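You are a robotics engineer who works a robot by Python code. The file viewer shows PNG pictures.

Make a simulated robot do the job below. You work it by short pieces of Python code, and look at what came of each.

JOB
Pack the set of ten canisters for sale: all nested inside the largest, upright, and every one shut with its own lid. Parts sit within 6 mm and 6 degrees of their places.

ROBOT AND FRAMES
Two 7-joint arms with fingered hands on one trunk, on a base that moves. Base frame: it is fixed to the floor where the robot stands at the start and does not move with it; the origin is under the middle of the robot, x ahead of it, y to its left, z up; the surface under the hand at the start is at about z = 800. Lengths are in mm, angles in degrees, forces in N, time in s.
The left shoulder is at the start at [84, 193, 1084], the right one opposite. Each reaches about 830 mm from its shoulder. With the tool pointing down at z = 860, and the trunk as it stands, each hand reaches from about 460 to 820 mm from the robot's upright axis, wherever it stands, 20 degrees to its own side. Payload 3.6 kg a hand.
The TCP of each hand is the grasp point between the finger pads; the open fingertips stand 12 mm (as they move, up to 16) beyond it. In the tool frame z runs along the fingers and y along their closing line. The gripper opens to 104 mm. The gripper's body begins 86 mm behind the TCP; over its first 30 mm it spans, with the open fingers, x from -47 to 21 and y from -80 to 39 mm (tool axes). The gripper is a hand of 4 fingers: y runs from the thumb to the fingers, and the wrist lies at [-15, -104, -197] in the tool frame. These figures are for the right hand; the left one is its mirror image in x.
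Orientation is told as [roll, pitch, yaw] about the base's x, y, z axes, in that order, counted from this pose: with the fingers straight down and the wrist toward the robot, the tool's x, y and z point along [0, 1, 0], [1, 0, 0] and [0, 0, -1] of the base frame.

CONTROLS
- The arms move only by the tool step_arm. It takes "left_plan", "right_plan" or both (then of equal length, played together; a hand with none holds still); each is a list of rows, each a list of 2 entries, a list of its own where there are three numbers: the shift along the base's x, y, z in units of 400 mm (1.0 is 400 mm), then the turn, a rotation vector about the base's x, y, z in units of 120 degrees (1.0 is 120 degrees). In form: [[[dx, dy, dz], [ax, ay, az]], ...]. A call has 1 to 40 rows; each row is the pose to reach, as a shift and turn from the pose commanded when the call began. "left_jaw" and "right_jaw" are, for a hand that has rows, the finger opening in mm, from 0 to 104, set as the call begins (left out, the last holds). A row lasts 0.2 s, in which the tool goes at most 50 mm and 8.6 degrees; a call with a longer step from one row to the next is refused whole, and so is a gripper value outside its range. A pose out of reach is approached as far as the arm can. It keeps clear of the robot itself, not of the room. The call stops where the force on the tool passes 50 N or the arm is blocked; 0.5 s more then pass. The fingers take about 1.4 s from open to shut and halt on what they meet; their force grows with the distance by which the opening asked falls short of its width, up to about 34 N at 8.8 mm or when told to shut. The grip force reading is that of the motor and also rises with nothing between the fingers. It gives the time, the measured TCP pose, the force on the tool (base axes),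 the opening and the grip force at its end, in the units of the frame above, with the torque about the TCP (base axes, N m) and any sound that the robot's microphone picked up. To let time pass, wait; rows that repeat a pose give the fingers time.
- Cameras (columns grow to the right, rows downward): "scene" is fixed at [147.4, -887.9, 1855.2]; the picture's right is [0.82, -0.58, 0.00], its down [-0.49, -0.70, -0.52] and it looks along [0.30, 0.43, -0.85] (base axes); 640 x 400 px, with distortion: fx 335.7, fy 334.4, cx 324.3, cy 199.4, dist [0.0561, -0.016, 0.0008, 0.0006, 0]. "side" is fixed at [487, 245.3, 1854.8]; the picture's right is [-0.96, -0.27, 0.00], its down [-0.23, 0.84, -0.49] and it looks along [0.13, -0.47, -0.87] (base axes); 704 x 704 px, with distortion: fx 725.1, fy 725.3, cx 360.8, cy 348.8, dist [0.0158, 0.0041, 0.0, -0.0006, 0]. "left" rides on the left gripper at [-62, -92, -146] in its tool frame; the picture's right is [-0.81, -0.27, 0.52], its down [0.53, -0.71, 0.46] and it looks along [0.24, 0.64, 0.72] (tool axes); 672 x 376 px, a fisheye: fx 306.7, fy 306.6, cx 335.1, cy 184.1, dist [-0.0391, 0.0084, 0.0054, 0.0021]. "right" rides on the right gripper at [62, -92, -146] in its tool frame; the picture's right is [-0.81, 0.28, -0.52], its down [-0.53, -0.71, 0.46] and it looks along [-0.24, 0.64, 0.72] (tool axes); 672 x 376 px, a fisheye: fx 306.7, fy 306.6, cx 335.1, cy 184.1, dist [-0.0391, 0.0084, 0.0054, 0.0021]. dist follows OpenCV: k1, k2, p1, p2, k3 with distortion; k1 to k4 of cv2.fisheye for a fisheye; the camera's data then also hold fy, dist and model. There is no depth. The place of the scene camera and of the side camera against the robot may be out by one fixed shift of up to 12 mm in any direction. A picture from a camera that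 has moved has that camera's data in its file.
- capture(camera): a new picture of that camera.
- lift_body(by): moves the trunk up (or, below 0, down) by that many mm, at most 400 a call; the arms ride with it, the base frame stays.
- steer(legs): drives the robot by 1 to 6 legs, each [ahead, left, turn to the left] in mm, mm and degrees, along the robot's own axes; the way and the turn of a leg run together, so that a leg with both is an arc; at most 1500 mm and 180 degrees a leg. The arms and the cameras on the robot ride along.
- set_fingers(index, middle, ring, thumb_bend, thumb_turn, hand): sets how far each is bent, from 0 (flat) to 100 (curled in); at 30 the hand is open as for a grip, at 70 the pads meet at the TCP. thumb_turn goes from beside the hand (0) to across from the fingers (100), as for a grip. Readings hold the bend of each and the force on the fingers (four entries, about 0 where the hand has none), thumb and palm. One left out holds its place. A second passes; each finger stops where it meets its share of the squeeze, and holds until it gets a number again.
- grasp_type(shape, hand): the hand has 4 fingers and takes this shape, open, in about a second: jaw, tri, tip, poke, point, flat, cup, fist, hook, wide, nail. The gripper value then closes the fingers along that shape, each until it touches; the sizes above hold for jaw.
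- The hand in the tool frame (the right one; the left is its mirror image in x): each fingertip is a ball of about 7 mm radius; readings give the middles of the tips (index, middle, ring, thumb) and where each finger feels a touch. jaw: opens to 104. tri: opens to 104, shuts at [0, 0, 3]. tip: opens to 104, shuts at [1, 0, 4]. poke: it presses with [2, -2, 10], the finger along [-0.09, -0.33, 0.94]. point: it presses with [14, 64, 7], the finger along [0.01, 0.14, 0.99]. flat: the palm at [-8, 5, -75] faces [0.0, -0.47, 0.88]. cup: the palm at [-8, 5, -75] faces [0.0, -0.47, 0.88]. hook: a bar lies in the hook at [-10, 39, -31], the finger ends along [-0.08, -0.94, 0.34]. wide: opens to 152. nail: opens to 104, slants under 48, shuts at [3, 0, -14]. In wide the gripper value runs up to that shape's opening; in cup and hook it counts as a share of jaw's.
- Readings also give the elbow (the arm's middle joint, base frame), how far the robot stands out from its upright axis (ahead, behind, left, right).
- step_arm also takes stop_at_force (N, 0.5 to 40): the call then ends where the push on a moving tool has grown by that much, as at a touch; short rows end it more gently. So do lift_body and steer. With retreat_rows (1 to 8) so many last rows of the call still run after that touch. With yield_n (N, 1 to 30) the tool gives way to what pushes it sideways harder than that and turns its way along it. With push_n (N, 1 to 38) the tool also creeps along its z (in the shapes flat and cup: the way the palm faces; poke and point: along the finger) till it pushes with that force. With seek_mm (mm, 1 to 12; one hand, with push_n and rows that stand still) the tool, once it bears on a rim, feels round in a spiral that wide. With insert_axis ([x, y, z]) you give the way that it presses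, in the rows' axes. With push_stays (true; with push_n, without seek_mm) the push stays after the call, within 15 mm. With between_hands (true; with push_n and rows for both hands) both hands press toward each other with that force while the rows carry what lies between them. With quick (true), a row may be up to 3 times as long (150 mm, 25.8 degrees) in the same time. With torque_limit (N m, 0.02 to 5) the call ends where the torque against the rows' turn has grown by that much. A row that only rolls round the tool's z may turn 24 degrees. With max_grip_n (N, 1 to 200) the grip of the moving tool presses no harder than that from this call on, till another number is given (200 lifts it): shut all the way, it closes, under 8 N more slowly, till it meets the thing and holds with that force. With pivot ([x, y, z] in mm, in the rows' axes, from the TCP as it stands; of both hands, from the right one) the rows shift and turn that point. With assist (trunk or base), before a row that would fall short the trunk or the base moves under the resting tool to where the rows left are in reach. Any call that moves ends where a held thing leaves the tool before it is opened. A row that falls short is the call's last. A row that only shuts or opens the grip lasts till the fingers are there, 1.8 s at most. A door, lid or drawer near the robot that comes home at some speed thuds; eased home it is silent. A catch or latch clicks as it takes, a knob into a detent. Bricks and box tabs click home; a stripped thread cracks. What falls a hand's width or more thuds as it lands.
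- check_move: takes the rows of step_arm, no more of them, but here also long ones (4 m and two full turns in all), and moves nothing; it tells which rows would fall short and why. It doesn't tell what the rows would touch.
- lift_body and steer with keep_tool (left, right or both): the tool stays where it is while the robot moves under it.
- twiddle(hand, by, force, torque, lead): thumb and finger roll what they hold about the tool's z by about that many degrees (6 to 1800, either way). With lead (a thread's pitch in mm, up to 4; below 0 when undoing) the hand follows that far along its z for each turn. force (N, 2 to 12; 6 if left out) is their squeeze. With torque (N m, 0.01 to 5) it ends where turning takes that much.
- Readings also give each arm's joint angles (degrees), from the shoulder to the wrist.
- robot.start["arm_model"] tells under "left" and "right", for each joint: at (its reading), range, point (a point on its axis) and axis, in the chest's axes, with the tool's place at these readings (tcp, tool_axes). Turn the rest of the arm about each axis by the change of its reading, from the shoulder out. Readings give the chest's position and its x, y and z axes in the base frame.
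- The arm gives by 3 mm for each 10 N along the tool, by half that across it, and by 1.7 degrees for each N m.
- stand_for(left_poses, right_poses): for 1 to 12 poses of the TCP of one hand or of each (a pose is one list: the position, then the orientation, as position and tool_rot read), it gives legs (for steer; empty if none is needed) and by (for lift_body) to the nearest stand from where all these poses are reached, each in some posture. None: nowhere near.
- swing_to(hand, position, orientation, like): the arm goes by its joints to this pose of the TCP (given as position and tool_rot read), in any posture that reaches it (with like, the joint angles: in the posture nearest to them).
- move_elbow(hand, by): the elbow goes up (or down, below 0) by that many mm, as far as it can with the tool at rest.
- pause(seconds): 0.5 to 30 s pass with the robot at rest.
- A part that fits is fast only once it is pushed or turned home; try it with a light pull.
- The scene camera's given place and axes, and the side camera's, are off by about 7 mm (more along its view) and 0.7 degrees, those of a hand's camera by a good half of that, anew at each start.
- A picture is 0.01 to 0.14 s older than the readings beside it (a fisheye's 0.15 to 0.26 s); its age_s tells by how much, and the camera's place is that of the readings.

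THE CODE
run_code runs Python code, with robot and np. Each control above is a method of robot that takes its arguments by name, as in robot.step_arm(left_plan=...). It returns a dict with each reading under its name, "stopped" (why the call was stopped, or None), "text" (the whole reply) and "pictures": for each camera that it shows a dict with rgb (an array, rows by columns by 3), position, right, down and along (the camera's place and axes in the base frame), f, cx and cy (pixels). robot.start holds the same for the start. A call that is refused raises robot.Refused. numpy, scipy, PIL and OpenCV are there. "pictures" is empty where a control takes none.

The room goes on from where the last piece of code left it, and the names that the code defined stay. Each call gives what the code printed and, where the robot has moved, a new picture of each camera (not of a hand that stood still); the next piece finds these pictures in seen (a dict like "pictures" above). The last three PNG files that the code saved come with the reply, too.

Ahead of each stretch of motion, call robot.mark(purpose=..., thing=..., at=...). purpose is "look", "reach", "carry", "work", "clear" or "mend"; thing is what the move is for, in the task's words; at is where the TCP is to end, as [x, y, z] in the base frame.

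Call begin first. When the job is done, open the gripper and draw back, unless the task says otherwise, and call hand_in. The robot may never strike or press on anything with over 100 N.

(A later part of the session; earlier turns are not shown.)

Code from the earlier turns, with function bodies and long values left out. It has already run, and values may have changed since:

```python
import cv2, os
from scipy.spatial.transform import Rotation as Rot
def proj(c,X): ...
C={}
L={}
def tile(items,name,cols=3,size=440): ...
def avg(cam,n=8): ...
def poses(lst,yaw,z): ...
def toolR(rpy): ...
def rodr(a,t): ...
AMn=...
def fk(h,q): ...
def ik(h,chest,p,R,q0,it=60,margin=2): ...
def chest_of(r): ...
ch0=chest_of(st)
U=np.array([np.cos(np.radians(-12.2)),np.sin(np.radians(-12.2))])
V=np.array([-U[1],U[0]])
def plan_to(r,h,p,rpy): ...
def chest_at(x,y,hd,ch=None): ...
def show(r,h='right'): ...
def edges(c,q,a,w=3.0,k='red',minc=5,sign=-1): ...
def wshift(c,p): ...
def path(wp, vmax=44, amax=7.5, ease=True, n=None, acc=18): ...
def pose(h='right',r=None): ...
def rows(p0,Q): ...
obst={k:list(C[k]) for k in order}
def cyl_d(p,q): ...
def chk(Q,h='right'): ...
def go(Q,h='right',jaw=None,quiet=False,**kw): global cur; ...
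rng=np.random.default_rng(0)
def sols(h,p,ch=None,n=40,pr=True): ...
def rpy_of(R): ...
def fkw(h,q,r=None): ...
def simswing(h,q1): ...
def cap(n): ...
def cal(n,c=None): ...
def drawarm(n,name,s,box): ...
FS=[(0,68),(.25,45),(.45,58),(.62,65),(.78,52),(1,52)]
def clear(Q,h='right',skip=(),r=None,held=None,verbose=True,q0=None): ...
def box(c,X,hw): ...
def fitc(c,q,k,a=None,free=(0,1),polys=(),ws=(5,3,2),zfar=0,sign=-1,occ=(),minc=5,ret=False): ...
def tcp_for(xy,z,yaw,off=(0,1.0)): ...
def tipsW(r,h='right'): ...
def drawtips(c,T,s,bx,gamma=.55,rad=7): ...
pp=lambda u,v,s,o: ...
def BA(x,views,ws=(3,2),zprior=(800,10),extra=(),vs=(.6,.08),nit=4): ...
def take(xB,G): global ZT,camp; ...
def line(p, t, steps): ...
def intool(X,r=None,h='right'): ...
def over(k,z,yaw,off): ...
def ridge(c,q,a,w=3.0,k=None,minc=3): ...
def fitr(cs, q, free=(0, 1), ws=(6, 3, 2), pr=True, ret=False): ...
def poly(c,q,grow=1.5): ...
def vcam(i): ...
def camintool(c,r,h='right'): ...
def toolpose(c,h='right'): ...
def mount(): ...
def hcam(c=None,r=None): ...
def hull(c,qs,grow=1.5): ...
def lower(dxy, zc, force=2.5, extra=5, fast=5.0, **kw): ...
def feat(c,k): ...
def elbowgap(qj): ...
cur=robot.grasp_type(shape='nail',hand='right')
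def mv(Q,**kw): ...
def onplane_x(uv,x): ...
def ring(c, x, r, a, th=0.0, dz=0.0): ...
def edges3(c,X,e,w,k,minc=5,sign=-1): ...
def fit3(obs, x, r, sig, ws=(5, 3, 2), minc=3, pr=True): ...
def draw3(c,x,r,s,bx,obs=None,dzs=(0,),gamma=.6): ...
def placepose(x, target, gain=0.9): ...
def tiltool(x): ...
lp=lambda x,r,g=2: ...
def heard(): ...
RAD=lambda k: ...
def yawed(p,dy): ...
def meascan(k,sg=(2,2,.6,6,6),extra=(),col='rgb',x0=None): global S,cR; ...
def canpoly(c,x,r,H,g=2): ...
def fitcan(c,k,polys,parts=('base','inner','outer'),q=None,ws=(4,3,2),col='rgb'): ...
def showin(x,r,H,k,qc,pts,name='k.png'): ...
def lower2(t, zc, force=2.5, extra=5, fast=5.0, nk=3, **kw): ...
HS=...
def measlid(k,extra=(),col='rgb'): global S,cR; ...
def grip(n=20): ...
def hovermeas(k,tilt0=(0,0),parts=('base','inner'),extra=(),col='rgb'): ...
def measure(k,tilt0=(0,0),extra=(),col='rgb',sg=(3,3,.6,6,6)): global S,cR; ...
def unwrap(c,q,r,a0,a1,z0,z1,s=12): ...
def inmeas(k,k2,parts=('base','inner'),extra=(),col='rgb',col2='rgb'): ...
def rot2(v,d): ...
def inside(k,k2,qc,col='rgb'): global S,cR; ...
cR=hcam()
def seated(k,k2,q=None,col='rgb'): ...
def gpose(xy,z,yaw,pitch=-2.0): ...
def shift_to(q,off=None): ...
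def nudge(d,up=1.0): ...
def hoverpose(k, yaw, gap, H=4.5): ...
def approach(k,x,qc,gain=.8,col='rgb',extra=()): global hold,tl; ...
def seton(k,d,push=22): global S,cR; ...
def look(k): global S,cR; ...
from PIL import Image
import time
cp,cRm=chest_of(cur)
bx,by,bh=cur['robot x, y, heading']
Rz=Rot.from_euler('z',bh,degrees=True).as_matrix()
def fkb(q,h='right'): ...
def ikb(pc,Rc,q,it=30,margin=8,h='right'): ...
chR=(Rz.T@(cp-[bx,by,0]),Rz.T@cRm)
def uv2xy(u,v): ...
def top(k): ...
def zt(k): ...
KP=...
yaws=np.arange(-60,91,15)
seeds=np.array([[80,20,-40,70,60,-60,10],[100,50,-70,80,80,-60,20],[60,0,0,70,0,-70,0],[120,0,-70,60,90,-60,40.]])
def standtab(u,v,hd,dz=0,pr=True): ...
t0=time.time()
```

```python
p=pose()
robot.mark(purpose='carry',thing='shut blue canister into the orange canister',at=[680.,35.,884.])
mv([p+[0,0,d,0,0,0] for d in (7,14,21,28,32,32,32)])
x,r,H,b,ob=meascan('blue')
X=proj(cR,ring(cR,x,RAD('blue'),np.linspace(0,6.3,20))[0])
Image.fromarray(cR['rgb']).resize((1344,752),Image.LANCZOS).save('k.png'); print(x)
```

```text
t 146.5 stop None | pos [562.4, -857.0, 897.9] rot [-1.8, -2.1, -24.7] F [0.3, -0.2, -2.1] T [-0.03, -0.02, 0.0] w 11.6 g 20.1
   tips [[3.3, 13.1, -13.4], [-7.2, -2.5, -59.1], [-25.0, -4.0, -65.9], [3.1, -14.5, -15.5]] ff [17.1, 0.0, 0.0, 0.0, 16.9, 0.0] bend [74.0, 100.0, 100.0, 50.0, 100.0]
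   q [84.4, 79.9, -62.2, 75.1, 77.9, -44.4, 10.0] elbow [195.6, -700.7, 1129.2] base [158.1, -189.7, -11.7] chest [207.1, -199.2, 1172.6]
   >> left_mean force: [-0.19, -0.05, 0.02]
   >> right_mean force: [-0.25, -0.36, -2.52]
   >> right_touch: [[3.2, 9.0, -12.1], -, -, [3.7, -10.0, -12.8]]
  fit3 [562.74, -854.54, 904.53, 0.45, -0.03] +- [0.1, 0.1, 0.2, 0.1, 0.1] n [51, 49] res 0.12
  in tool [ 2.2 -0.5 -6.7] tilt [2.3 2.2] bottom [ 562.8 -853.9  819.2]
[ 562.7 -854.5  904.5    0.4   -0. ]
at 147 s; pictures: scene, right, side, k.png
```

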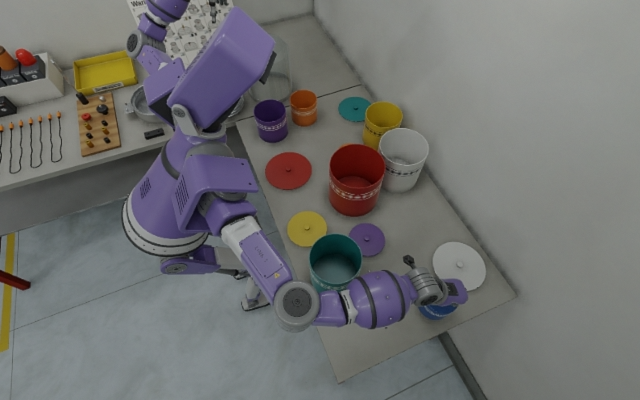

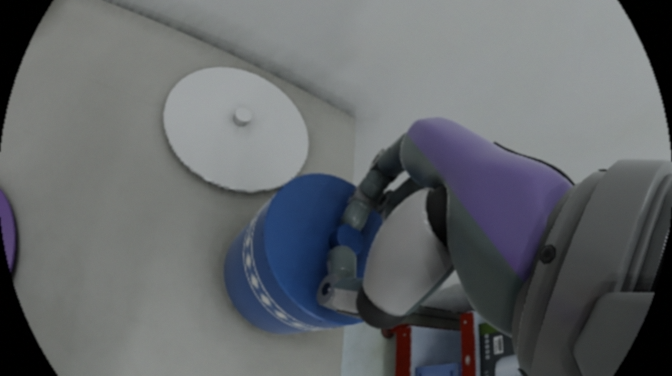

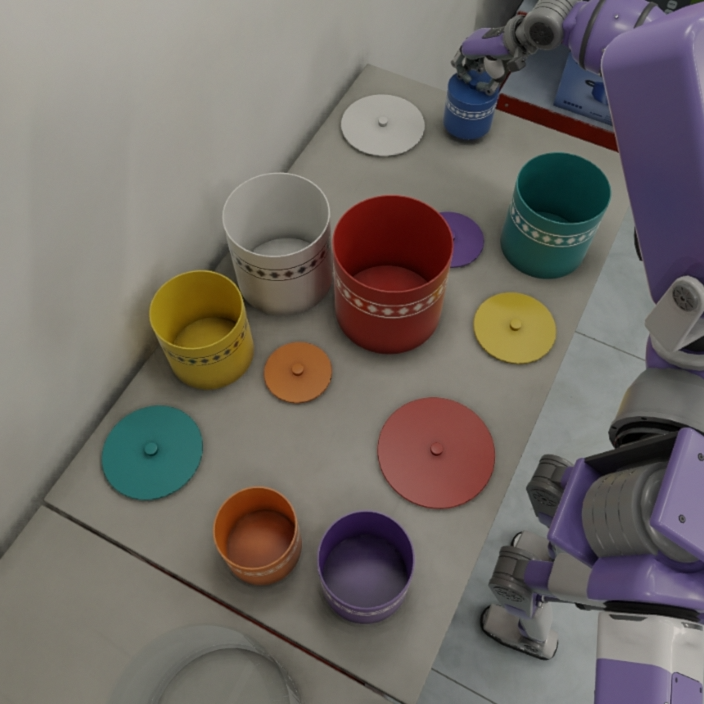

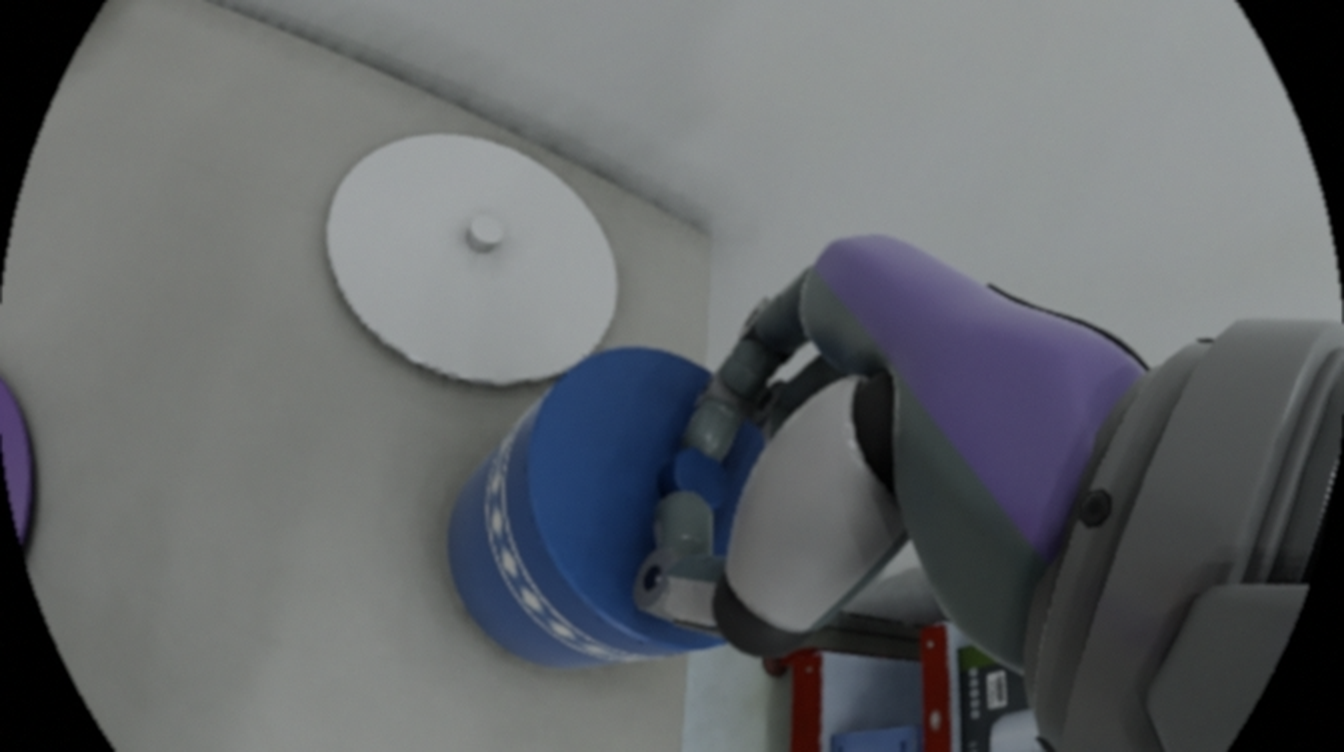

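```python
hold=intool(x); tl=tiltool(x); p=pose(); yaw_pick=p[5]
Q=path([p,np.r_[p[:3]+[3,8,90],p[3:]],np.r_[600,-700,1085,yawed(p,6)],np.r_[645,-450,1100,yawed(p,14)],np.r_[664,-261,1095,yawed(p,20)]])
clear(Q,held=(49,80)); chk(Q); print(Q[-1])
# after the step
rr=dict(cur); xy=uv2xy(200,-60); c2=chest_at(xy[0],xy[1],10,chR); rr['chest position']=c2[0]; rr['chest axes']=c2[1].T
for yw in (0,15,30):
    q0=[80,25,-55,75,75,-50,10]
    Q2=path([np.r_[680,20,1095,0,-2,17],np.r_[680,35,1006,0,-2,yw],np.r_[680,35,884,0,-2,yw]]); clear(Q2,r=rr,skip=['orange'],q0=q0)
    for y2 in (-45,-30,-15,0):
        Q3=path([np.r_[680,35,884,0,-2,yw],np.r_[680,35,960,0,-2,yw],np.r_[700,-120,930,0,-2,(yw+y2)/2],np.r_[717,-243,840,0,-2,y2],np.r_[717,-243,801,0,-2,y2]]); print(yw,y2,end=' '); clear(Q3,r=rr,skip=['orange'],q0=q0)
```

```text
rows 19 ikerr 0.2 {'hand': (116, 'red', 15), 'fore': (122, 'teal', 0), 'upper': (146, 'teal', 10), 'held': (27, 'red', 18)} q [ 118.   16.  -66.  106.   56. -105.   69.] elbow [ 473. -514. 1174.]
check: every row is in reach
[ 664.  -261.  1095.    -1.8   -2.1   -4.7]
rows 8 ikerr 0.2 {'fore': (6, 'red', 7), 'upper': (54, 'red', 7), 'hand': (36, 'purple', 7)} q [  94.   13.  -79.  102.   28. -101.   88.] elbow [ 568. -267. 1040.]
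0 -45 rows 12 ikerr 0.2 {'fore': (-37, 'red', 11), 'upper': (31, 'red', 11), 'hand': (36, 'yellow', 8)} q [  80.   44.  -73.  108.   25. -104.  112.] elbow [ 507. -437. 1019.]
0 -30 rows 12 ikerr 0.3 {'fore': (-49, 'red', 11), 'upper': (22, 'red', 6), 'hand': (30, 'yellow', 11)} q [ 69.  47. -61. 113.  18. -96.  93.] elbow [ 476. -455.  997.]
0 -15 rows 12 ikerr 0.1 {'fore': (-52, 'red', 11), 'upper': (19, 'red', 5), 'hand': (25, 'yellow', 11)} q [ 65.  51. -57. 115.  19. -85.  80.] elbow [ 457. -477. 1000.]
0 0 rows 12 ikerr 0.1 {'fore': (-51, 'red', 11), 'upper': (21, 'red', 5), 'hand': (4, 'red', 11)} q [ 63.  56. -56. 116.  24. -71.  67.] elbow [ 444. -497. 1014.]
rows 7 ikerr 0.2 {'fore': (-14, 'red', 6), 'upper': (41, 'red', 6), 'hand': (38, 'purple', 6)} q [ 92.  17. -77. 106.  29. -91.  74.] elbow [ 565. -294. 1035.]
15 -45 rows 13 ikerr 0.3 {'fore': (-44, 'red', 12), 'upper': (20, 'red', 6), 'hand': (35, 'yellow', 9)} q [  73.   42.  -64.  108.   20. -106.  106.] elbow [ 494. -432.  996.]
15 -30 rows 12 ikerr 0.3 {'fore': (-50, 'red', 11), 'upper': (22, 'red', 5), 'hand': (29, 'yellow', 8)} q [ 68.  46. -60. 113.  18. -96.  93.] elbow [ 474. -454.  993.]
15 -15 rows 12 ikerr 0.2 {'fore': (-51, 'red', 11), 'upper': (25, 'red', 5), 'hand': (25, 'yellow', 11)} q [ 67.  52. -59. 115.  20. -84.  82.] elbow [ 460. -479. 1006.]
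15 0 rows 12 ikerr 0.2 {'fore': (-49, 'red', 11), 'upper': (26, 'red', 4), 'hand': (4, 'red', 11)} q [ 65.  57. -58. 116.  24. -71.  69.] elbow [ 447. -499. 1020.]
rows 7 ikerr 0.3 {'fore': (-25, 'red', 6), 'upper': (32, 'red', 6), 'hand': (42, 'purple', 6)} q [ 91.  21. -74. 107.  33. -81.  58.] elbow [ 560. -318. 1030.]
30 -45 rows 15 ikerr 0.3 {'fore': (-43, 'red', 14), 'upper': (26, 'red', 9), 'hand': (35, 'yellow', 11)} q [  72.   41.  -62.  108.   19. -107.  104.] elbow [ 491. -430.  990.]
30 -30 rows 13 ikerr 0.3 {'fore': (-48, 'red', 12), 'upper': (30, 'red', 5), 'hand': (29, 'yellow', 9)} q [ 71.  47. -63. 113.  19. -96.  94.] elbow [ 478. -457. 1001.]
30 -15 rows 12 ikerr 0.0 {'fore': (-50, 'red', 11), 'upper': (31, 'red', 0), 'hand': (25, 'yellow', 11)} q [ 69.  53. -62. 115.  20. -84.  83.] elbow [ 464. -481. 1013.]
30 0 rows 12 ikerr 0.0 {'fore': (-47, 'red', 11), 'upper': (31, 'red', 0), 'hand': (4, 'red', 11)} q [ 68.  58. -61. 116.  24. -70.  70.] elbow [ 451. -500. 1026.]
at 147 s; pictures: scene, side
```

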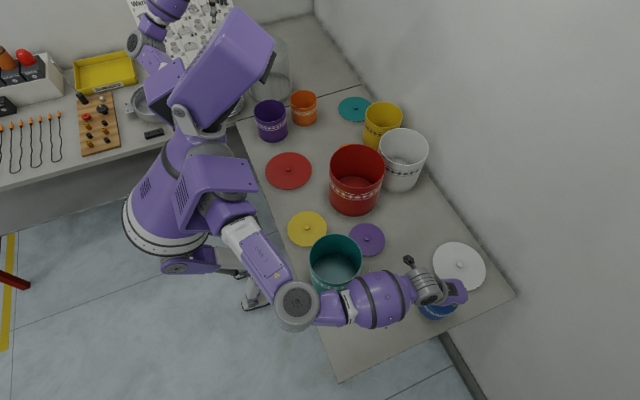

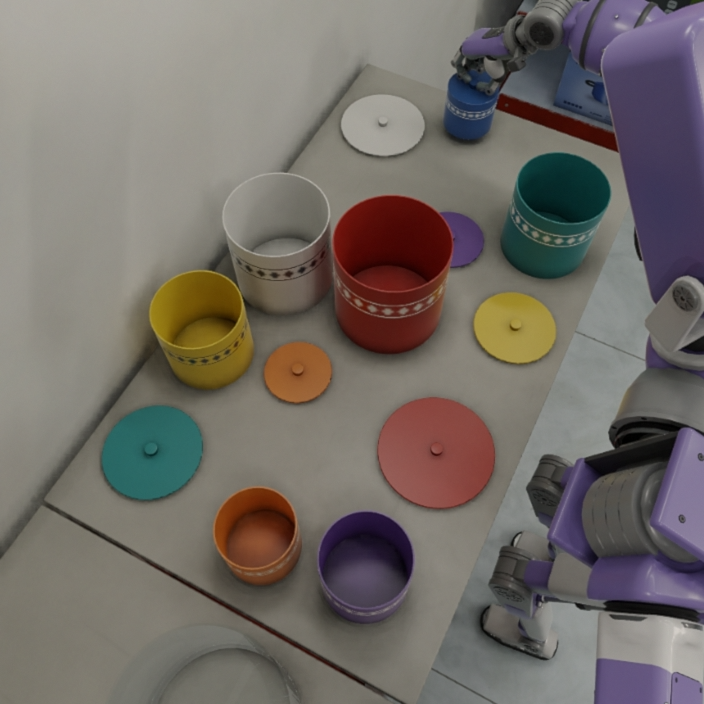

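```python
pit=lambda M:np.degrees(np.arctan2(-M[2,0],M[0,0]))
print(pit(ch0[1]),pit(chR[1]),ch0[0],chR[0])
def chest_h(dz):
    f=dz/77.; a=pit(chR[1])+f*(pit(chR[1])-pit(ch0[1])); return chR[0]+f*(chR[0]-ch0[0])*[1,0,1],Rot.from_euler('y',a,degrees=True).as_matrix()
def cyl_db(P,o):
    dr=np.hypot(P[...,0]-o[0],P[...,1]-o[1])-o[3]; dz=P[...,2]-o[2]
    return np.where(np.minimum(dr,dz)<0,np.maximum(dr,dz),np.hypot(dr,dz))
def armgap(W,ob=None):
    ob=ob or obst; g=np.full(len(W),1e9)
    for o in ob.values():
        for t,rr_ in FS: g=np.minimum(g,cyl_db(W[:,3]+(W[:,5]-W[:,3])*t,o)-rr_)
        for t in (0,.35,.7): g=np.minimum(g,cyl_db(W[:,2]+(W[:,3]-W[:,2])*t,o)-55)
    return g
def handgap(p,skip=()):
    R=toolR(p[3:]); return min((round(float(cyl_db(p[:3]+R@np.array(c),o)-rr_)),k) for c,rr_ in HS for k,o in obst.items() if k not in skip)
def postures(p,ch,n=60,margin=6):
    q=np.c_[rng.uniform(20,165,n),rng.uniform(-10,100,n),rng.uniform(-130,40,n),np.full(n,80),rng.uniform(-30,130,n),np.full(n,-70),rng.uniform(-30,130,n)]
    q,e,pts=ikb(np.tile(ch[1].T@(p[:3]-ch[0]),(n,1)),np.tile(ch[1].T@toolR(p[3:]),(n,1,1)),q,margin=margin); ok=(e<1.5)&(q[:,5]<0)&(q[:,2]<45)&(q[:,0]>0)
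    W=(pts@ch[1].T+ch[0])[ok]; q=q[ok]; o=np.argsort(W[:,3,2]); return q[o],W[o]
def stand(u,v,hd,dz=0): xy=uv2xy(u,v); return chest_at(xy[0],xy[1],hd,chest_h(dz))
for st in [(200,-60,10,0),(200,-60,10,70),(200,-60,10,130),(225,-20,0,70),(225,-20,0,130)]:
    ch=stand(*st); print(st,'shoulder',ch[1]@AMn['right']['pt'][1]+ch[0])
    for yw in (-60,-45,-30,-15):
        p=gpose(L['orange'],801.5,yw); q,W=postures(p,ch); g=armgap(W)
        if len(q): print('  ',yw,'hand',handgap(p),'elbow z/gap',[(int(W[i,3,2]),int(g[i])) for i in np.linspace(0,len(q)-1,6).astype(int)],np.round(q[-1]))
```

```text
33.5105023527007 28.39772523498436 [  67.5    0.1 1095.5] [  48.1    3.1 1172.5]
(200, -60, 10, 0) shoulder [ 280.4 -276.1 1163. ]
   -60 hand (50, 'yellow') elbow z/gap [(874, 68), (883, 81), (1047, -18), (1060, -11), (1116, 18), (1188, 49)] [ 128.   29. -136.  102.   66.  -80.  151.]
   -45 hand (39, 'yellow') elbow z/gap [(866, 58), (876, 32), (964, -35), (1036, -28), (1085, -7), (1199, 39)] [ 131.   32. -140.  109.   55.  -74.  145.]
   -30 hand (30, 'yellow') elbow z/gap [(861, 46), (904, -7), (950, -34), (1018, -38), (1071, -25), (1196, 25)] [ 131.   37. -141.  113.   44.  -70.  135.]
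   -15 hand (25, 'yellow') elbow z/gap [(859, 22), (877, -3), (941, -38), (997, -52), (1064, -31), (1181, 8)] [ 128.   46. -137.  116.   33.  -64.  121.]
(200, -60, 10, 70) shoulder [ 263.7 -279.1 1234.4]
   -60 hand (50, 'yellow') elbow z/gap [(944, 66), (964, 29), (1027, -8), (1090, 8), (1125, 24), (1214, 65)] [ 114.   22. -140.   89.   64.  -72.  152.]
   -45 hand (39, 'yellow') elbow z/gap [(935, 56), (953, 25), (1004, -11), (1079, -3), (1109, 4), (1210, 46)] [ 113.   28. -138.   95.   50.  -71.  144.]
   -30 hand (30, 'yellow') elbow z/gap [(930, 48), (944, 18), (1004, -17), (1067, -19), (1122, -3), (1216, 36)] [ 115.   32. -141.  100.   39.  -64.  138.]
   -15 hand (25, 'yellow') elbow z/gap [(927, 32), (962, -10), (1032, -34), (1081, -23), (1141, -2), (1208, 17)] [ 113.   40. -137.  103.   28.  -58.  126.]
(200, -60, 10, 130) shoulder [ 249.3 -281.6 1295.7]
   -60 hand (50, 'yellow') elbow z/gap [(1010, 72), (1020, 93), (1040, 29), (1084, 22), (1143, 37), (1224, 73)] [ 100.   17. -141.   74.   64.  -66.  149.]
   -45 hand (39, 'yellow') elbow z/gap [(1000, 56), (1018, 29), (1046, 15), (1094, 11), (1175, 33), (1229, 60)] [ 101.   22. -141.   81.   51.  -63.  145.]
   -30 hand (30, 'yellow') elbow z/gap [(993, 49), (1005, 24), (1029, 6), (1111, 0), (1148, 10), (1230, 45)] [ 101.   27. -140.   86.   37.  -58.  139.]
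   -15 hand (25, 'yellow') elbow z/gap [(990, 32), (1007, 6), (1026, -6), (1100, -11), (1167, 9), (1233, 26)] [ 101.   32. -141.   89.   25.  -51.  132.]
(225, -20, 0, 70) shoulder [ 264.4 -256.6 1234.4]
   -60 hand (50, 'yellow') elbow z/gap [(941, 75), (950, 84), (1029, -2), (1076, 4), (1127, 26), (1217, 66)] [ 115.   16. -141.   91.   62.  -71.  151.]
   -45 hand (39, 'yellow') elbow z/gap [(933, 67), (943, 86), (962, 23), (1012, -8), (1107, 5), (1200, 41)] [ 111.   25. -134.   97.   46.  -72.  141.]
   -30 hand (30, 'yellow') elbow z/gap [(930, 44), (956, 12), (1031, -17), (1063, -16), (1106, -7), (1197, 27)] [ 110.   30. -134.  101.   35.  -67.  131.]
   -15 hand (25, 'yellow') elbow z/gap [(927, 32), (961, -3), (1043, -29), (1097, -17), (1145, 0), (1215, 19)] [ 114.   32. -140.  103.   26.  -56.  127.]
(225, -20, 0, 130) shoulder [ 249.8 -256.6 1295.7]
   -60 hand (50, 'yellow') elbow z/gap [(1006, 75), (1015, 96), (1063, 26), (1102, 29), (1174, 49), (1215, 68)] [  99.   14. -136.   76.   57.  -69.  146.]
   -45 hand (39, 'yellow') elbow z/gap [(997, 68), (1005, 86), (1022, 30), (1067, 14), (1115, 16), (1217, 53)] [  99.   19. -136.   83.   44.  -66.  141.]
   -30 hand (30, 'yellow') elbow z/gap [(992, 59), (999, 35), (1033, 9), (1101, 1), (1163, 17), (1224, 43)] [ 100.   23. -138.   87.   33.  -59.  135.]
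   -15 hand (25, 'yellow') elbow z/gap [(989, 32), (999, 20), (1064, -10), (1107, -7), (1170, 11), (1216, 21)] [  97.   30. -133.   90.   22.  -52.  123.]
at 147 s; pictures: none, as the robot has not moved
```

```python
def standtab2(u,v,hd,dz,keys=None,yaws=np.arange(-75,91,15)):
    ch=stand(u,v,hd,dz); out=[]; keys=keys or list(KP)
    P=[];Rs=[];q=[]; n=10
    for k in keys:
        for y in yaws:
            P+=[ch[1].T@(np.array(KP[k])-ch[0])]*n; Rs+=[ch[1].T@toolR([0,-2,y])]*n
    N=len(P); q=np.c_[rng.uniform(40,140,N),rng.uniform(0,70,N),rng.uniform(-120,-20,N),np.full(N,80),rng.uniform(0,100,N),np.full(N,-70),rng.uniform(0,120,N)]
    q,e,pts=ikb(np.array(P),np.array(Rs),q); W=pts@ch[1].T+ch[0]; g=armgap(W); ok=(e<1.5)&(g>25)&(W[:,3,2]>1040)
    ok=ok.reshape(len(keys),len(yaws),n).sum(2)>=2
    print((u,v,hd,dz),' '.join('%s:%s'%(k,'%d..%d'%(yaws[o].min(),yaws[o].max()) if o.any() else '--') for k,o in zip(keys,ok)))
for st in [(200,-60,10,70),(200,-60,10,120),(230,-60,10,120),(230,-40,5,120),(235,-20,0,120),(235,10,-5,120),(235,-80,10,120),(235,-40,5,70)]: standtab2(*st)
```

```text
(200, -60, 10, 70) org_hi:-75..90 org_lo:-60..90 olid:-75..-60 pur_hi:-45..90 pur_lo:-45..90 plid:75..90 yel_hi:-75..75 yel_lo:-75..60 ylid:0..15 tea_hi:45..90 tea_lo:-45..90 tlid:-- whi_hi:-75..75 whi_lo:-75..75 wlid:-- red_hi:-30..90 red_lo:-75..90 rlid:-15..90
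(200, -60, 10, 120) org_hi:-60..90 org_lo:-60..90 olid:-75..-60 pur_hi:-45..90 pur_lo:-45..90 plid:75..90 yel_hi:-75..60 yel_lo:-60..45 ylid:-75..15 tea_hi:-15..90 tea_lo:-75..90 tlid:-- whi_hi:-75..75 whi_lo:-75..60 wlid:-- red_hi:-45..90 red_lo:-75..90 rlid:-30..90
(230, -60, 10, 120) org_hi:-60..90 org_lo:-60..90 olid:-75..-60 pur_hi:-30..90 pur_lo:-45..90 plid:75..90 yel_hi:-75..75 yel_lo:-75..75 ylid:-75..15 tea_hi:0..90 tea_lo:-60..90 tlid:-- whi_hi:-75..90 whi_lo:-75..75 wlid:-- red_hi:15..90 red_lo:-75..90 rlid:-15..75
(230, -40, 5, 120) org_hi:-60..90 org_lo:-60..90 olid:-75..-60 pur_hi:-30..90 pur_lo:-45..90 plid:75..90 yel_hi:-75..75 yel_lo:-75..60 ylid:-75..15 tea_hi:45..90 tea_lo:-75..90 tlid:-- whi_hi:-75..75 whi_lo:-75..75 wlid:-- red_hi:0..90 red_lo:-75..90 rlid:-30..90
(235, -20, 0, 120) org_hi:-60..90 org_lo:-45..90 olid:-75..-60 pur_hi:-30..90 pur_lo:-30..90 plid:75..90 yel_hi:-75..75 yel_lo:-75..60 ylid:-75..15 tea_hi:-30..90 tea_lo:-75..90 tlid:-- whi_hi:-75..75 whi_lo:-75..60 wlid:-- red_hi:-75..90 red_lo:-75..90 rlid:-30..90
(235, 10, -5, 120) org_hi:-60..90 org_lo:-45..90 olid:-75..-45 pur_hi:-30..90 pur_lo:-30..90 plid:-- yel_hi:-75..60 yel_lo:-60..45 ylid:-75..15 tea_hi:-75..90 tea_lo:-75..90 tlid:-- whi_hi:-75..60 whi_lo:-75..60 wlid:-- red_hi:-75..90 red_lo:-75..90 rlid:-45..90
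(235, -80, 10, 120) org_hi:-60..90 org_lo:-45..90 olid:-75..-60 pur_hi:-30..90 pur_lo:-30..90 plid:75..90 yel_hi:-75..75 yel_lo:-75..75 ylid:-75..15 tea_hi:0..90 tea_lo:-45..90 tlid:-- whi_hi:-75..90 whi_lo:-75..90 wlid:-- red_hi:30..90 red_lo:-75..90 rlid:-15..75
(235, -40, 5, 70) org_hi:-60..90 org_lo:-60..90 olid:-75..-30 pur_hi:-30..90 pur_lo:-30..90 plid:75..90 yel_hi:-75..75 yel_lo:-75..75 ylid:0..15 tea_hi:15..90 tea_lo:-45..90 tlid:-15..30 whi_hi:-75..90 whi_lo:-75..90 wlid:-- red_hi:0..90 red_lo:-75..90 rlid:60..75
at 147 s; pictures: none, as the robot has not moved
```

```python
def ptab(ch,k,yws,z=801.5,xy=None,skip=()):
    for yw in yws:
        p=gpose(xy if xy is not None else L[k],z,yw); q,W=postures(p,ch,n=80); g=armgap(W)
        hi=W[:,3,2]>1030 if len(q) else []
        if len(q) and hi.any():
            q,W,g=q[hi],W[hi],g[hi]; i=g.argmax()
            print('  ',k,yw,'hand',handgap(p,skip),[(int(W[i,3,2]),int(g[i])) for i in np.linspace(0,len(q)-1,5).astype(int)],'best',np.round(q[i]),np.round(W[i,3]))
        elif len(q): print('  ',k,yw,'hand',handgap(p,skip),'low only',[(int(W[i,3,2]),int(g[i])) for i in np.linspace(0,len(q)-1,3).astype(int)])
for st in [(230,-40,5,70),(225,-20,0,60)]:
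    ch=stand(*st); print(st)
    ptab(ch,'orange',(-60,-45,-30)); ptab(ch,'purple',(-30,0,15,30,45,60,75,90)); ptab(ch,'yellow',(-45,-15,0,15,30,45,60)); ptab(ch,'teal',(-15,0,15,30))
```

```text
(230, -40, 5, 70)
   orange -60 hand (50, 'yellow') [(1035, -13), (1060, -6), (1108, 16), (1150, 32), (1208, 59)] best [ 113.   21. -137.   94.   60.  -76.  153.] [ 586. -341. 1208.]
   orange -45 hand (39, 'yellow') [(1035, -20), (1057, -13), (1098, 0), (1150, 17), (1210, 45)] best [ 113.   26. -138.  100.   48.  -72.  147.] [ 580. -363. 1211.]
   orange -30 hand (30, 'yellow') [(1031, -24), (1050, -23), (1084, -16), (1139, 1), (1213, 34)] best [ 114.   30. -140.  104.   36.  -67.  139.] [ 572. -387. 1214.]
   purple -30 hand (-9, 'teal') [(1212, -5), (1212, -5), (1235, -5), (1243, -5), (1259, -5)] best [ 19.  99. -61. 112. -13. -37. 137.] [ 325. -582. 1259.]
   purple 0 hand (-27, 'teal') [(1206, -11), (1206, -11), (1221, -11), (1233, -11), (1263, -11)] best [ 25. 100. -70. 102. -68. -19. 166.] [ 318. -582. 1264.]
   purple 15 hand (-23, 'teal') [(1046, -11), (1206, -11), (1206, -11), (1206, -11), (1214, -11)] best [ 112.  105. -138.   96.  158.  -11.  -86.] [ 247. -583. 1215.]
   purple 30 hand (-24, 'teal') [(1208, -9), (1208, -9), (1208, -9), (1208, -9), (1208, -9)] best [ 117.  102. -141.   89.  158.  -25.  -97.] [ 261. -584. 1209.]
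   purple 45 hand (-24, 'teal') low only [(1012, -17), (1015, -16), (1020, -14)]
   purple 60 hand (-24, 'teal') [(1030, -11), (1032, -10), (1051, -3), (1051, -2), (1052, -2)] best [  1.  51.  30.  74.  94. -82. -93.] [ 254. -526. 1053.]
   purple 75 hand (-5, 'teal') [(1030, -10), (1095, 13), (1188, 42), (1196, 44), (1196, 44)] best [  71.   86.  -98.   67.  158.  -60. -128.] [ 344. -577. 1196.]
   purple 90 hand (25, 'teal') [(1055, 0), (1109, 21), (1174, 48), (1189, 56), (1194, 58)] best [  97.   80. -127.   61.  158.  -68. -139.] [ 377. -568. 1195.]
   yellow -15 hand (65, 'teal') [(1222, 85), (1223, 86), (1223, 88), (1223, 88), (1223, 88)] best [  74.   95. -141.  137.  -43.  -64.  133.] [ 286. -585. 1224.]
   yellow 0 hand (63, 'teal') [(1242, 74), (1243, 74), (1243, 74), (1243, 74), (1243, 74)] best [  77.  102. -141.  134.  -53.  -48.  127.] [ 259. -585. 1243.]
   yellow 15 hand (44, 'teal') [(1254, 47), (1254, 47), (1254, 47), (1257, 47), (1258, 47)] best [ 13. 100. -82. 130. -66. -47. 136.] [ 317. -583. 1258.]
   yellow 30 hand (22, 'teal') [(1254, 21), (1254, 21), (1254, 21), (1262, 21), (1269, 21)] best [  6. 102. -74. 126. -81. -38. 141.] [ 328. -580. 1269.]
   yellow 45 hand (1, 'teal') [(1243, 1), (1243, 1), (1243, 1), (1267, 0), (1272, 0)] best [  98.  115. -141.  122.  158.   -9. -124.] [ 189. -571. 1244.]
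   yellow 60 hand (-10, 'teal') [(1230, -9), (1230, -9), (1230, -9), (1232, -9), (1279, -9)] best [  94.  111. -135.  119.  149.  -18. -120.] [ 216. -578. 1245.]
   teal -15 hand (63, 'orange') [(1074, 63), (1082, 63), (1094, 63), (1112, 63), (1134, 63)] best [  99.  -10. -139.   26.   80.  -42.   84.] [ 561. -173. 1134.]
   teal 0 hand (55, 'orange') [(1048, 76), (1063, 65), (1081, 65), (1101, 76), (1152, 76)] best [ 102.   -4. -139.   37.   75.  -31.   78.] [ 576. -205. 1152.]
   teal 15 hand (50, 'yellow') [(1044, 59), (1051, 56), (1073, 49), (1102, 59), (1155, 59)] best [ 70. -16.   8.  39. -15. -46.  -3.] [ 511. -169. 1047.]
   teal 30 hand (31, 'yellow') [(1056, 35), (1070, 35), (1084, 35), (1109, 35), (1137, 35)] best [ 73. -13.   9.  33.   1. -47. -26.] [ 526. -186. 1059.]
(225, -20, 0, 60)
   orange -60 hand (50, 'yellow') [(1036, -7), (1072, 1), (1100, 13), (1147, 33), (1192, 52)] best [ 112.   21. -132.   93.   57.  -78.  148.] [ 564. -350. 1192.]
   orange -45 hand (39, 'yellow') [(1032, -15), (1054, -11), (1088, 0), (1105, 3), (1216, 50)] best [ 117.   21. -141.   99.   50.  -69.  145.] [ 565. -352. 1216.]
   orange -30 hand (30, 'yellow') [(1032, -20), (1063, -18), (1093, -11), (1151, 7), (1215, 36)] best [ 117.   27. -141.  103.   38.  -64.  137.] [ 555. -380. 1215.]
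   purple -30 hand (-9, 'teal') [(1198, -5), (1212, -5), (1221, -5), (1230, -5), (1244, -5)] best [ 15.  98. -50. 110.  -5. -32. 125.] [ 289. -569. 1244.]
   purple 0 hand (-27, 'teal') [(1195, -11), (1212, -11), (1216, -11), (1220, -11), (1224, -11)] best [  80.   98. -108.   99.  -38.   -2.  126.] [ 250. -570. 1225.]
   purple 15 hand (-23, 'teal') [(1197, -11), (1197, -11), (1198, -11), (1204, -11), (1208, -11)] best [ 106.   98. -130.   92.  158.  -14.  -85.] [ 244. -569. 1209.]
   purple 30 hand (-24, 'teal') [(1200, -9), (1200, -9), (1200, -9), (1200, -9), (1200, -9)] best [ 119.   96. -141.   85.  158.  -28.  -96.] [ 257. -569. 1201.]
   purple 45 hand (-24, 'teal') [(1030, -10), (1035, -8), (1044, -5), (1055, -1), (1063, 1)] best [  0.  56.  23.  76. 100. -69. -81.] [ 225. -522. 1063.]
   purple 60 hand (-24, 'teal') [(1037, -8), (1128, 18), (1180, 23), (1186, 23), (1186, 23)] best [  77.   85.  -99.   68.  158.  -54. -117.] [ 308. -565. 1187.]
   purple 75 hand (-5, 'teal') [(1034, -9), (1069, 3), (1149, 32), (1176, 39), (1182, 41)] best [  94.   79. -119.   60.  158.  -65. -128.] [ 341. -558. 1182.]
   purple 90 hand (25, 'teal') [(1038, -4), (1078, 9), (1111, 22), (1166, 46), (1178, 51)] best [ 100.   73. -129.   54.  158.  -73. -139.] [ 374. -548. 1178.]
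   yellow -15 hand (65, 'teal') [(1228, 99), (1228, 99), (1229, 99), (1233, 98), (1235, 95)] best [  85.  102. -141.  137.  -38.  -52.  122.] [ 214. -565. 1229.]
   yellow 0 hand (63, 'teal') [(1238, 74), (1239, 74), (1239, 74), (1249, 74), (1253, 74)] best [  89.  109. -141.  133.  -45.  -33.  114.] [ 183. -558. 1239.]
   yellow 15 hand (44, 'teal') [(1237, 47), (1237, 47), (1237, 47), (1255, 47), (1266, 47)] best [  96.  114. -141.  129.  -49.  -15.  105.] [ 155. -549. 1238.]
   yellow 30 hand (22, 'teal') [(1224, 21), (1224, 21), (1224, 21), (1226, 21), (1271, 21)] best [ 104.  118. -141.  125.  110.   -4.  -65.] [ 135. -541. 1225.]
   yellow 45 hand (1, 'teal') [(1207, 0), (1207, 0), (1207, 0), (1211, 0), (1232, 0)] best [ 100.  113. -135.  121.  138.  -14. -100.] [ 161. -552. 1230.]
   yellow 60 hand (-10, 'teal') [(1197, -9), (1198, -9), (1217, -9), (1233, -9), (1244, -9)] best [  82.  106. -120.  117.  152.  -21. -120.] [ 208. -564. 1244.]
   teal -15 hand (63, 'orange') [(1071, 62), (1077, 62), (1087, 62), (1100, 62), (1123, 62)] best [  95.  -10. -111.   25.   55.  -47.   77.] [ 549. -176. 1113.]
   teal 0 hand (55, 'orange') [(1049, 76), (1056, 76), (1069, 75), (1094, 76), (1128, 76)] best [  99.   -5. -122.   34.   65.  -36.   68.] [ 561. -207. 1129.]
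   teal 15 hand (50, 'yellow') [(1047, 59), (1057, 59), (1082, 59), (1101, 59), (1124, 59)] best [ 73. -17.   2.  35. -11. -46.  -3.] [ 511. -167. 1049.]
   teal 30 hand (31, 'yellow') [(1065, 35), (1070, 35), (1086, 35), (1103, 35), (1121, 35)] best [ 78. -15.   8.  27.   2. -45. -29.] [ 527. -179. 1067.]
at 147 s; pictures: none, as the robot has not moved
```

```python
def ptab(ch,k,yws,z=801.5,xy=None,skip=()):
    for yw in yws:
        p=gpose(xy if xy is not None else L[k],z,yw); q,W=postures(p,ch,n=100); g=armgap(W)
        if len(q):
            i=g.argmax(); m=len(q)//2
            print('  ',k,yw,'hand',handgap(p,skip),[(int(W[i,3,2]),int(g[i])) for i in np.linspace(0,len(q)-1,6).astype(int)],'mid',np.round(q[m]).astype(int),np.round(W[m,3]).astype(int))
        else: print('  ',k,yw,'hand',handgap(p,skip),'none')
for st in [(230,-40,5,70),(225,-20,0,60),(200,-60,-12,70),(195,-150,-12,70),(200,-60,0,70)]:
    ch=stand(*st); print(st)
    ptab(ch,'purple',(-60,-52,-45,90,105)); ptab(ch,'yellow',(-75,-60,-45,-30))
```

```text
(230, -40, 5, 70)
   purple -60 hand (-23, 'red') [(930, 21), (1211, 21), (1216, 21), (1220, 21), (1223, 21), (1232, 21)] mid [  83   93 -114  116   15  -60  131] [ 312 -584 1219]
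   purple -52 hand (-9, 'red') [(937, 25), (1213, 25), (1222, 25), (1228, 25), (1233, 25), (1243, 25)] mid [  77   95 -109  116   10  -54  128] [ 304 -585 1226]
   purple -45 hand (4, 'red') [(941, 14), (1212, 14), (1222, 14), (1232, 14), (1239, 14), (1252, 14)] mid [  80   96 -113  115    5  -48  125] [ 296 -585 1229]
   purple 90 hand (25, 'teal') [(1045, -2), (1088, 13), (1131, 30), (1177, 50), (1194, 58), (1194, 58)] mid [  51   81  -69   61  142  -72 -131] [ 352 -571 1172]
   purple 105 hand (40, 'red') [(1056, 11), (1096, 24), (1122, 35), (1163, 53), (1178, 61), (1195, 70)] mid [  52   76  -63   57  130  -82 -138] [ 366 -563 1154]
   yellow -75 hand (61, 'teal') none
   yellow -60 hand (60, 'teal') none
   yellow -45 hand (61, 'teal') none
   yellow -30 hand (63, 'teal') none
(225, -20, 0, 60)
   purple -60 hand (-23, 'red') [(913, 21), (968, 16), (1202, 21), (1203, 21), (1204, 21), (1205, 21)] mid [  92   90 -116  113   19  -59  123] [ 284 -569 1203]
   purple -52 hand (-9, 'red') [(918, 25), (947, 20), (1201, 25), (1207, 25), (1211, 25), (1219, 25)] mid [ 110   93 -134  113   15  -53  116] [ 268 -569 1204]
   purple -45 hand (4, 'red') [(922, 14), (1200, 14), (1205, 14), (1216, 14), (1219, 14), (1236, 14)] mid [  78   94 -105  112   11  -46  115] [ 268 -570 1214]
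   purple 90 hand (25, 'teal') [(1041, -3), (1065, 4), (1097, 16), (1146, 37), (1178, 51), (1178, 51)] mid [  53   73  -54   54  127  -82 -127] [ 336 -548 1132]
   purple 105 hand (40, 'red') [(1058, 14), (1088, 23), (1122, 36), (1148, 48), (1159, 53), (1176, 62)] mid [  68   70  -72   49  125  -88 -139] [ 365 -540 1134]
   yellow -75 hand (61, 'teal') none
   yellow -60 hand (60, 'teal') none
   yellow -45 hand (61, 'teal') none
   yellow -30 hand (63, 'teal') none
(200, -60, -12, 70)
   purple -60 hand (-23, 'red') [(925, 21), (951, 9), (1025, -2), (1110, 20), (1146, 21), (1214, 21)] mid [ 35  58 -36 105  14 -76  89] [ 195 -560 1065]
   purple -52 hand (-9, 'red') [(925, 25), (991, -6), (1096, 14), (1141, 24), (1165, 25), (1214, 25)] mid [ 55  69 -65 106  18 -65  97] [ 212 -589 1123]
   purple -45 hand (4, 'red') [(924, 14), (941, 7), (1058, 1), (1122, 14), (1164, 14), (1214, 14)] mid [ 40  68 -48 106  17 -60  85] [ 190 -583 1107]
   purple 90 hand (25, 'teal') [(1051, 0), (1070, 6), (1094, 15), (1109, 21), (1135, 31), (1160, 42)] mid [  74   50  -63   42  112  -87 -121] [ 318 -552 1105]
   purple 105 hand (40, 'red') [(1071, 19), (1088, 24), (1104, 29), (1115, 34), (1136, 43), (1146, 48)] mid [  80   44  -69   32  109  -95 -136] [ 356 -531 1108]
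   yellow -75 hand (61, 'teal') [(971, 132), (1010, 110), (1082, 77), (1109, 79), (1136, 87), (1146, 92)] mid [  60   61  -93  134   12 -108  144] [ 239 -570 1089]
   yellow -60 hand (60, 'teal') [(1022, 119), (1072, 94), (1095, 86), (1114, 84), (1155, 89), (1158, 90)] mid [ 58  66 -95 137   2 -99 132] [ 217 -580 1104]
   yellow -45 hand (61, 'teal') [(1070, 107), (1103, 93), (1123, 88), (1156, 85), (1162, 85), (1162, 85)] mid [  65   71 -106  138   -6  -87  125] [ 209 -592 1132]
   yellow -30 hand (63, 'teal') [(1126, 96), (1138, 92), (1148, 89), (1162, 86), (1173, 85), (1174, 85)] mid [  69   76 -112  138  -13  -74  116] [ 192 -600 1157]
(195, -150, -12, 70)
   purple -60 hand (-23, 'red') [(923, 21), (941, -14), (1010, -18), (1082, 8), (1143, 21), (1213, 21)] mid [ 53  53 -60 109  13 -87 102] [ 229 -637 1062]
   purple -52 hand (-9, 'red') [(922, 14), (955, -25), (1028, -11), (1107, 14), (1155, 25), (1208, 25)] mid [ 56  57 -65 111  14 -80  99] [ 225 -649 1079]
   purple -45 hand (4, 'red') [(921, 8), (935, 14), (1039, -7), (1103, 12), (1145, 14), (1211, 14)] mid [ 51  59 -60 111  13 -74  92] [ 210 -651 1078]
   purple 90 hand (25, 'teal') [(1002, -20), (1025, -12), (1065, 4), (1093, 15), (1136, 33), (1185, 54)] mid [  68   50  -56   63  106  -80 -104] [ 282 -635 1087]
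   purple 105 hand (40, 'red') [(1030, -1), (1053, 6), (1085, 19), (1112, 30), (1139, 42), (1180, 60)] mid [  74   45  -63   55  105  -89 -117] [ 313 -622 1092]
   yellow -75 hand (61, 'teal') [(934, 132), (934, 132), (934, 132), (934, 132), (934, 132), (935, 132)] mid [   5   13  -31  130  -40 -108   84] [  84 -423  935]
   yellow -60 hand (60, 'teal') [(947, 131), (964, 99), (1107, 60), (1108, 61), (1114, 64), (1121, 68)] mid [  89   37 -128  134   24 -109  161] [ 358 -597 1108]
   yellow -45 hand (61, 'teal') [(967, 118), (1001, 79), (1026, 56), (1068, 44), (1105, 54), (1135, 67)] mid [  53   52  -92  137   -6 -105  119] [ 223 -628 1047]
   yellow -30 hand (63, 'teal') none
(200, -60, 0, 70)
   purple -60 hand (-23, 'red') [(921, 21), (973, 4), (1117, 21), (1178, 21), (1191, 21), (1211, 21)] mid [ 34  81 -53 111  20 -67 116] [ 262 -595 1168]
   purple -52 hand (-9, 'red') [(921, 25), (977, 0), (1184, 25), (1194, 25), (1205, 25), (1211, 25)] mid [ 60  85 -83 112  17 -59 117] [ 268 -599 1191]
   purple -45 hand (4, 'red') [(922, 14), (984, -3), (1196, 14), (1201, 14), (1209, 14), (1211, 14)] mid [ 64  87 -88 111  14 -53 114] [ 263 -600 1199]
   purple 90 hand (25, 'teal') [(1032, -7), (1066, 4), (1122, 26), (1149, 37), (1177, 50), (1180, 51)] mid [  65   70  -70   54  131  -77 -124] [ 327 -574 1141]
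   purple 105 hand (40, 'red') [(1061, 12), (1087, 21), (1115, 32), (1148, 46), (1171, 57), (1177, 60)] mid [  72   65  -76   48  125  -86 -134] [ 354 -561 1135]
   yellow -75 hand (61, 'teal') none
   yellow -60 hand (60, 'teal') none
   yellow -45 hand (61, 'teal') none
   yellow -30 hand (63, 'teal') none
at 147 s; pictures: none, as the robot has not moved
```

```python
own={'org':['orange'],'pur':['purple','orange'],'yel':['yellow','purple','orange'],'tea':['teal','yellow','purple','orange'],'whi':['white','teal','yellow','purple','orange'],'red':list(obst),'oli':[],'pli':['orange'],'yli':['purple','orange'],'tli':['yellow','purple','orange'],'wli':['teal','yellow','purple','orange'],'rli':['white','teal','yellow','purple','orange']}
YW=np.arange(-75,106,15)
HG={k:[y for y in YW if handgap(np.r_[KP[k],0,-2,y],[s for s in own[k[:3]] if s!='jar'])[0]>=20] for k in KP}
def standtab3(u,v,hd,dz,keys,n=8,margin=10):
    ch=stand(u,v,hd,dz); idx=[(k,y) for k in keys for y in HG[k]]
    P=np.repeat([ch[1].T@(np.array(KP[k])-ch[0]) for k,y in idx],n,0); Rs=np.repeat([ch[1].T@toolR([0,-2,y]) for k,y in idx],n,0); N=len(P)
    yy=np.repeat([y for k,y in idx],n)-hd
    q=np.c_[rng.uniform(40,140,N),rng.uniform(10,80,N),rng.uniform(-125,-40,N),np.full(N,80),rng.uniform(10,70,N)+np.maximum(yy,0)*.7,np.full(N,-70),70-yy*1.5]
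    q[:,6]=np.clip(q[:,6],-150,150)
    q,e,pts=ikb(P,Rs,q,margin=margin,it=22); W=pts@ch[1].T+ch[0]; g=armgap(W); ok=((e<1.5)&(g>22)&(W[:,3,2]>1000)&(q[:,3]>33)).reshape(len(idx),n).any(1)
    res={k:[y for (kk,y),o in zip(idx,ok) if kk==k and o] for k in keys}; return res
keys=['org_lo','olid','pur_hi','pur_lo','plid','yel_hi','ylid','tea_hi','tea_lo','tlid','whi_hi']
t0=time.time(); out=[]
for u in (190,210,230):
  for v in (-60,-20,15):
    for hd in (-14,-6,2,10):
      for dz in (0,45,90):
        r_=standtab3(u,v,hd,dz,keys); out.append((sum(min(len(a),3) for a in r_.values())+3*sum(len(a)>0 for a in r_.values()),(u,v,hd,dz),r_))
      if time.time()-t0>100: break
out.sort(key=lambda a:-a[0]); print(len(out),time.time()-t0)
for s,st,r_ in out[:14]: print(s,st,' '.join('%s:%s'%(k,'%d..%d'%(min(a),max(a)) if a else '--') for k,a in r_.items()))
```

```text
108 60.6649112701416
65 (190, -20, 10, 45) org_lo:-15..105 olid:-75..-45 pur_hi:-45..105 pur_lo:-30..105 plid:90..105 yel_hi:-75..60 ylid:0..30 tea_hi:30..105 tea_lo:-75..105 tlid:-15..30 whi_hi:-75..60
65 (210, -20, 10, 45) org_lo:-15..105 olid:-75..-45 pur_hi:-45..105 pur_lo:-15..105 plid:90..105 yel_hi:-75..75 ylid:0..30 tea_hi:45..105 tea_lo:-30..105 tlid:-30..30 whi_hi:-75..75
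65 (210, 15, 10, 45) org_lo:-15..105 olid:-75..-45 pur_hi:-30..105 pur_lo:-15..105 plid:90..105 yel_hi:-75..75 ylid:-15..30 tea_hi:0..75 tea_lo:-75..105 tlid:-45..30 whi_hi:-75..60
65 (230, -20, 10, 90) org_lo:-15..105 olid:-75..-30 pur_hi:-30..105 pur_lo:-15..105 plid:90..105 yel_hi:-75..75 ylid:-30..30 tea_hi:0..105 tea_lo:-75..105 tlid:-15..30 whi_hi:-75..75
65 (230, 15, 2, 45) org_lo:-15..105 olid:-75..-45 pur_hi:-30..105 pur_lo:-15..105 plid:90..105 yel_hi:-75..75 ylid:0..30 tea_hi:-15..75 tea_lo:-75..105 tlid:-30..30 whi_hi:-75..60
64 (190, 15, 10, 0) org_lo:-15..105 olid:-75..-60 pur_hi:-45..105 pur_lo:-15..105 plid:90..105 yel_hi:-75..60 ylid:0..30 tea_hi:0..60 tea_lo:-30..105 tlid:-45..15 whi_hi:-75..45
64 (210, -20, 10, 90) org_lo:-15..105 olid:-75..-45 pur_hi:-30..105 pur_lo:-30..105 plid:90..105 yel_hi:-75..75 ylid:-30..30 tea_hi:0..105 tea_lo:-75..105 tlid:0..15 whi_hi:-75..75
64 (230, 15, -6, 45) org_lo:-15..105 olid:-75..-60 pur_hi:-30..105 pur_lo:-15..105 plid:90..105 yel_hi:-75..60 ylid:0..30 tea_hi:-75..90 tea_lo:-75..105 tlid:-15..30 whi_hi:-75..60
64 (230, 15, 2, 0) org_lo:-15..105 olid:-75..-45 pur_hi:-30..105 pur_lo:-15..105 plid:90..105 yel_hi:-75..75 ylid:15..30 tea_hi:-75..60 tea_lo:-15..105 tlid:-45..15 whi_hi:-75..60
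64 (230, 15, 10, 45) org_lo:-15..105 olid:-75..-45 pur_hi:-30..105 pur_lo:-15..105 plid:90..105 yel_hi:-75..90 ylid:-15..30 tea_hi:15..75 tea_lo:-30..105 tlid:-45..30 whi_hi:-75..75
63 (190, 15, 2, 0) org_lo:-15..105 olid:-75..-60 pur_hi:-45..105 pur_lo:-30..105 plid:90..105 yel_hi:-75..60 ylid:15..30 tea_hi:-75..60 tea_lo:0..105 tlid:-30..30 whi_hi:-75..45
63 (210, -60, 10, 45) org_lo:-15..105 olid:-75..-45 pur_hi:-45..105 pur_lo:-30..105 plid:90..105 yel_hi:-75..75 ylid:30..30 tea_hi:75..105 tea_lo:-15..105 tlid:0..30 whi_hi:-75..75
63 (210, -20, 2, 0) org_lo:-15..105 olid:-75..-45 pur_hi:-45..105 pur_lo:-30..105 plid:90..105 yel_hi:-75..60 ylid:30..30 tea_hi:-75..75 tea_lo:15..105 tlid:-30..30 whi_hi:-75..60
63 (210, 15, -6, 0) org_lo:-15..105 olid:-75..-60 pur_hi:-45..105 pur_lo:-15..105 plid:90..105 yel_hi:-75..60 ylid:15..30 tea_hi:-75..60 tea_lo:-75..105 tlid:-15..30 whi_hi:-75..45
at 147 s; pictures: none, as the robot has not moved
```

```python
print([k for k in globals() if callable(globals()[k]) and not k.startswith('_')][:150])
S=cal('side'); Sc=cal('scene')
bx,by,bh=cur['robot x, y, heading']
def robring(z,a,l): 
    P=np.array([[a,l],[a,-l],[-a,-l],[-a,l],[a,l]],float); P=np.vstack([np.linspace(P[i],P[i+1],12) for i in range(4)]); return np.c_[P@rot2(np.eye(2),bh).T+[bx,by],np.full(len(P),z)]
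ims=[]
for c,s in((S,1.5),(Sc,2.5)):
    im=cv2.resize(c['rgb'],None,fx=s,fy=s,interpolation=cv2.INTER_CUBIC).copy()
    for z,colr in((0,(255,0,0)),(450,(0,255,0)),(800,(255,255,0))):
        cv2.polylines(im,[np.int32((proj(c,robring(z,160,180))+.5)*s)],False,colr,1)
    X=np.array([np.r_[uv2xy(u,236),803] for u in np.linspace(-200,382,30)]); cv2.polylines(im,[np.int32((proj(c,X)+.5)*s)],False,(0,255,255),1)
    ims.append(im)
Image.fromarray(ims[0]).save('a.png'); Image.fromarray(ims[1][100:900,:1000]).save('b.png')
```

```text
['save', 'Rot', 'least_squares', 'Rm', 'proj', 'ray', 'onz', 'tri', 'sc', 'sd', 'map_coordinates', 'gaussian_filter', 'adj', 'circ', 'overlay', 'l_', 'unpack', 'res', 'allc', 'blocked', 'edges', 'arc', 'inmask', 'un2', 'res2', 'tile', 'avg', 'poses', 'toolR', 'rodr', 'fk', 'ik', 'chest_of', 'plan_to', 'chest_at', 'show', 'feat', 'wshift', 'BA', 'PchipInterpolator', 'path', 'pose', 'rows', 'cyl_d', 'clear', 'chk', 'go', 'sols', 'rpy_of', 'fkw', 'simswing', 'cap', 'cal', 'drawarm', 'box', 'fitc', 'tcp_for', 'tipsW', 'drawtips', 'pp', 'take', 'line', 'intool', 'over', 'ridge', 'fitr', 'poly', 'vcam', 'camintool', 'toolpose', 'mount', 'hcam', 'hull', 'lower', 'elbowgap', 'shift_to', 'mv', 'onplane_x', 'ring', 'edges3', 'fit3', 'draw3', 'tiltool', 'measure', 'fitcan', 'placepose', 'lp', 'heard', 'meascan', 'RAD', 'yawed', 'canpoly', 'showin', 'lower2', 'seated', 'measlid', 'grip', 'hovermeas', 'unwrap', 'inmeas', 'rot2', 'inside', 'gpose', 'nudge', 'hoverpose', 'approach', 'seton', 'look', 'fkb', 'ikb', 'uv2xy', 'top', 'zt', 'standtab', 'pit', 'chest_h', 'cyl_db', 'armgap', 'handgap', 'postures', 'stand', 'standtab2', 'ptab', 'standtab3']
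at 147 s; pictures: a.png, b.png
```

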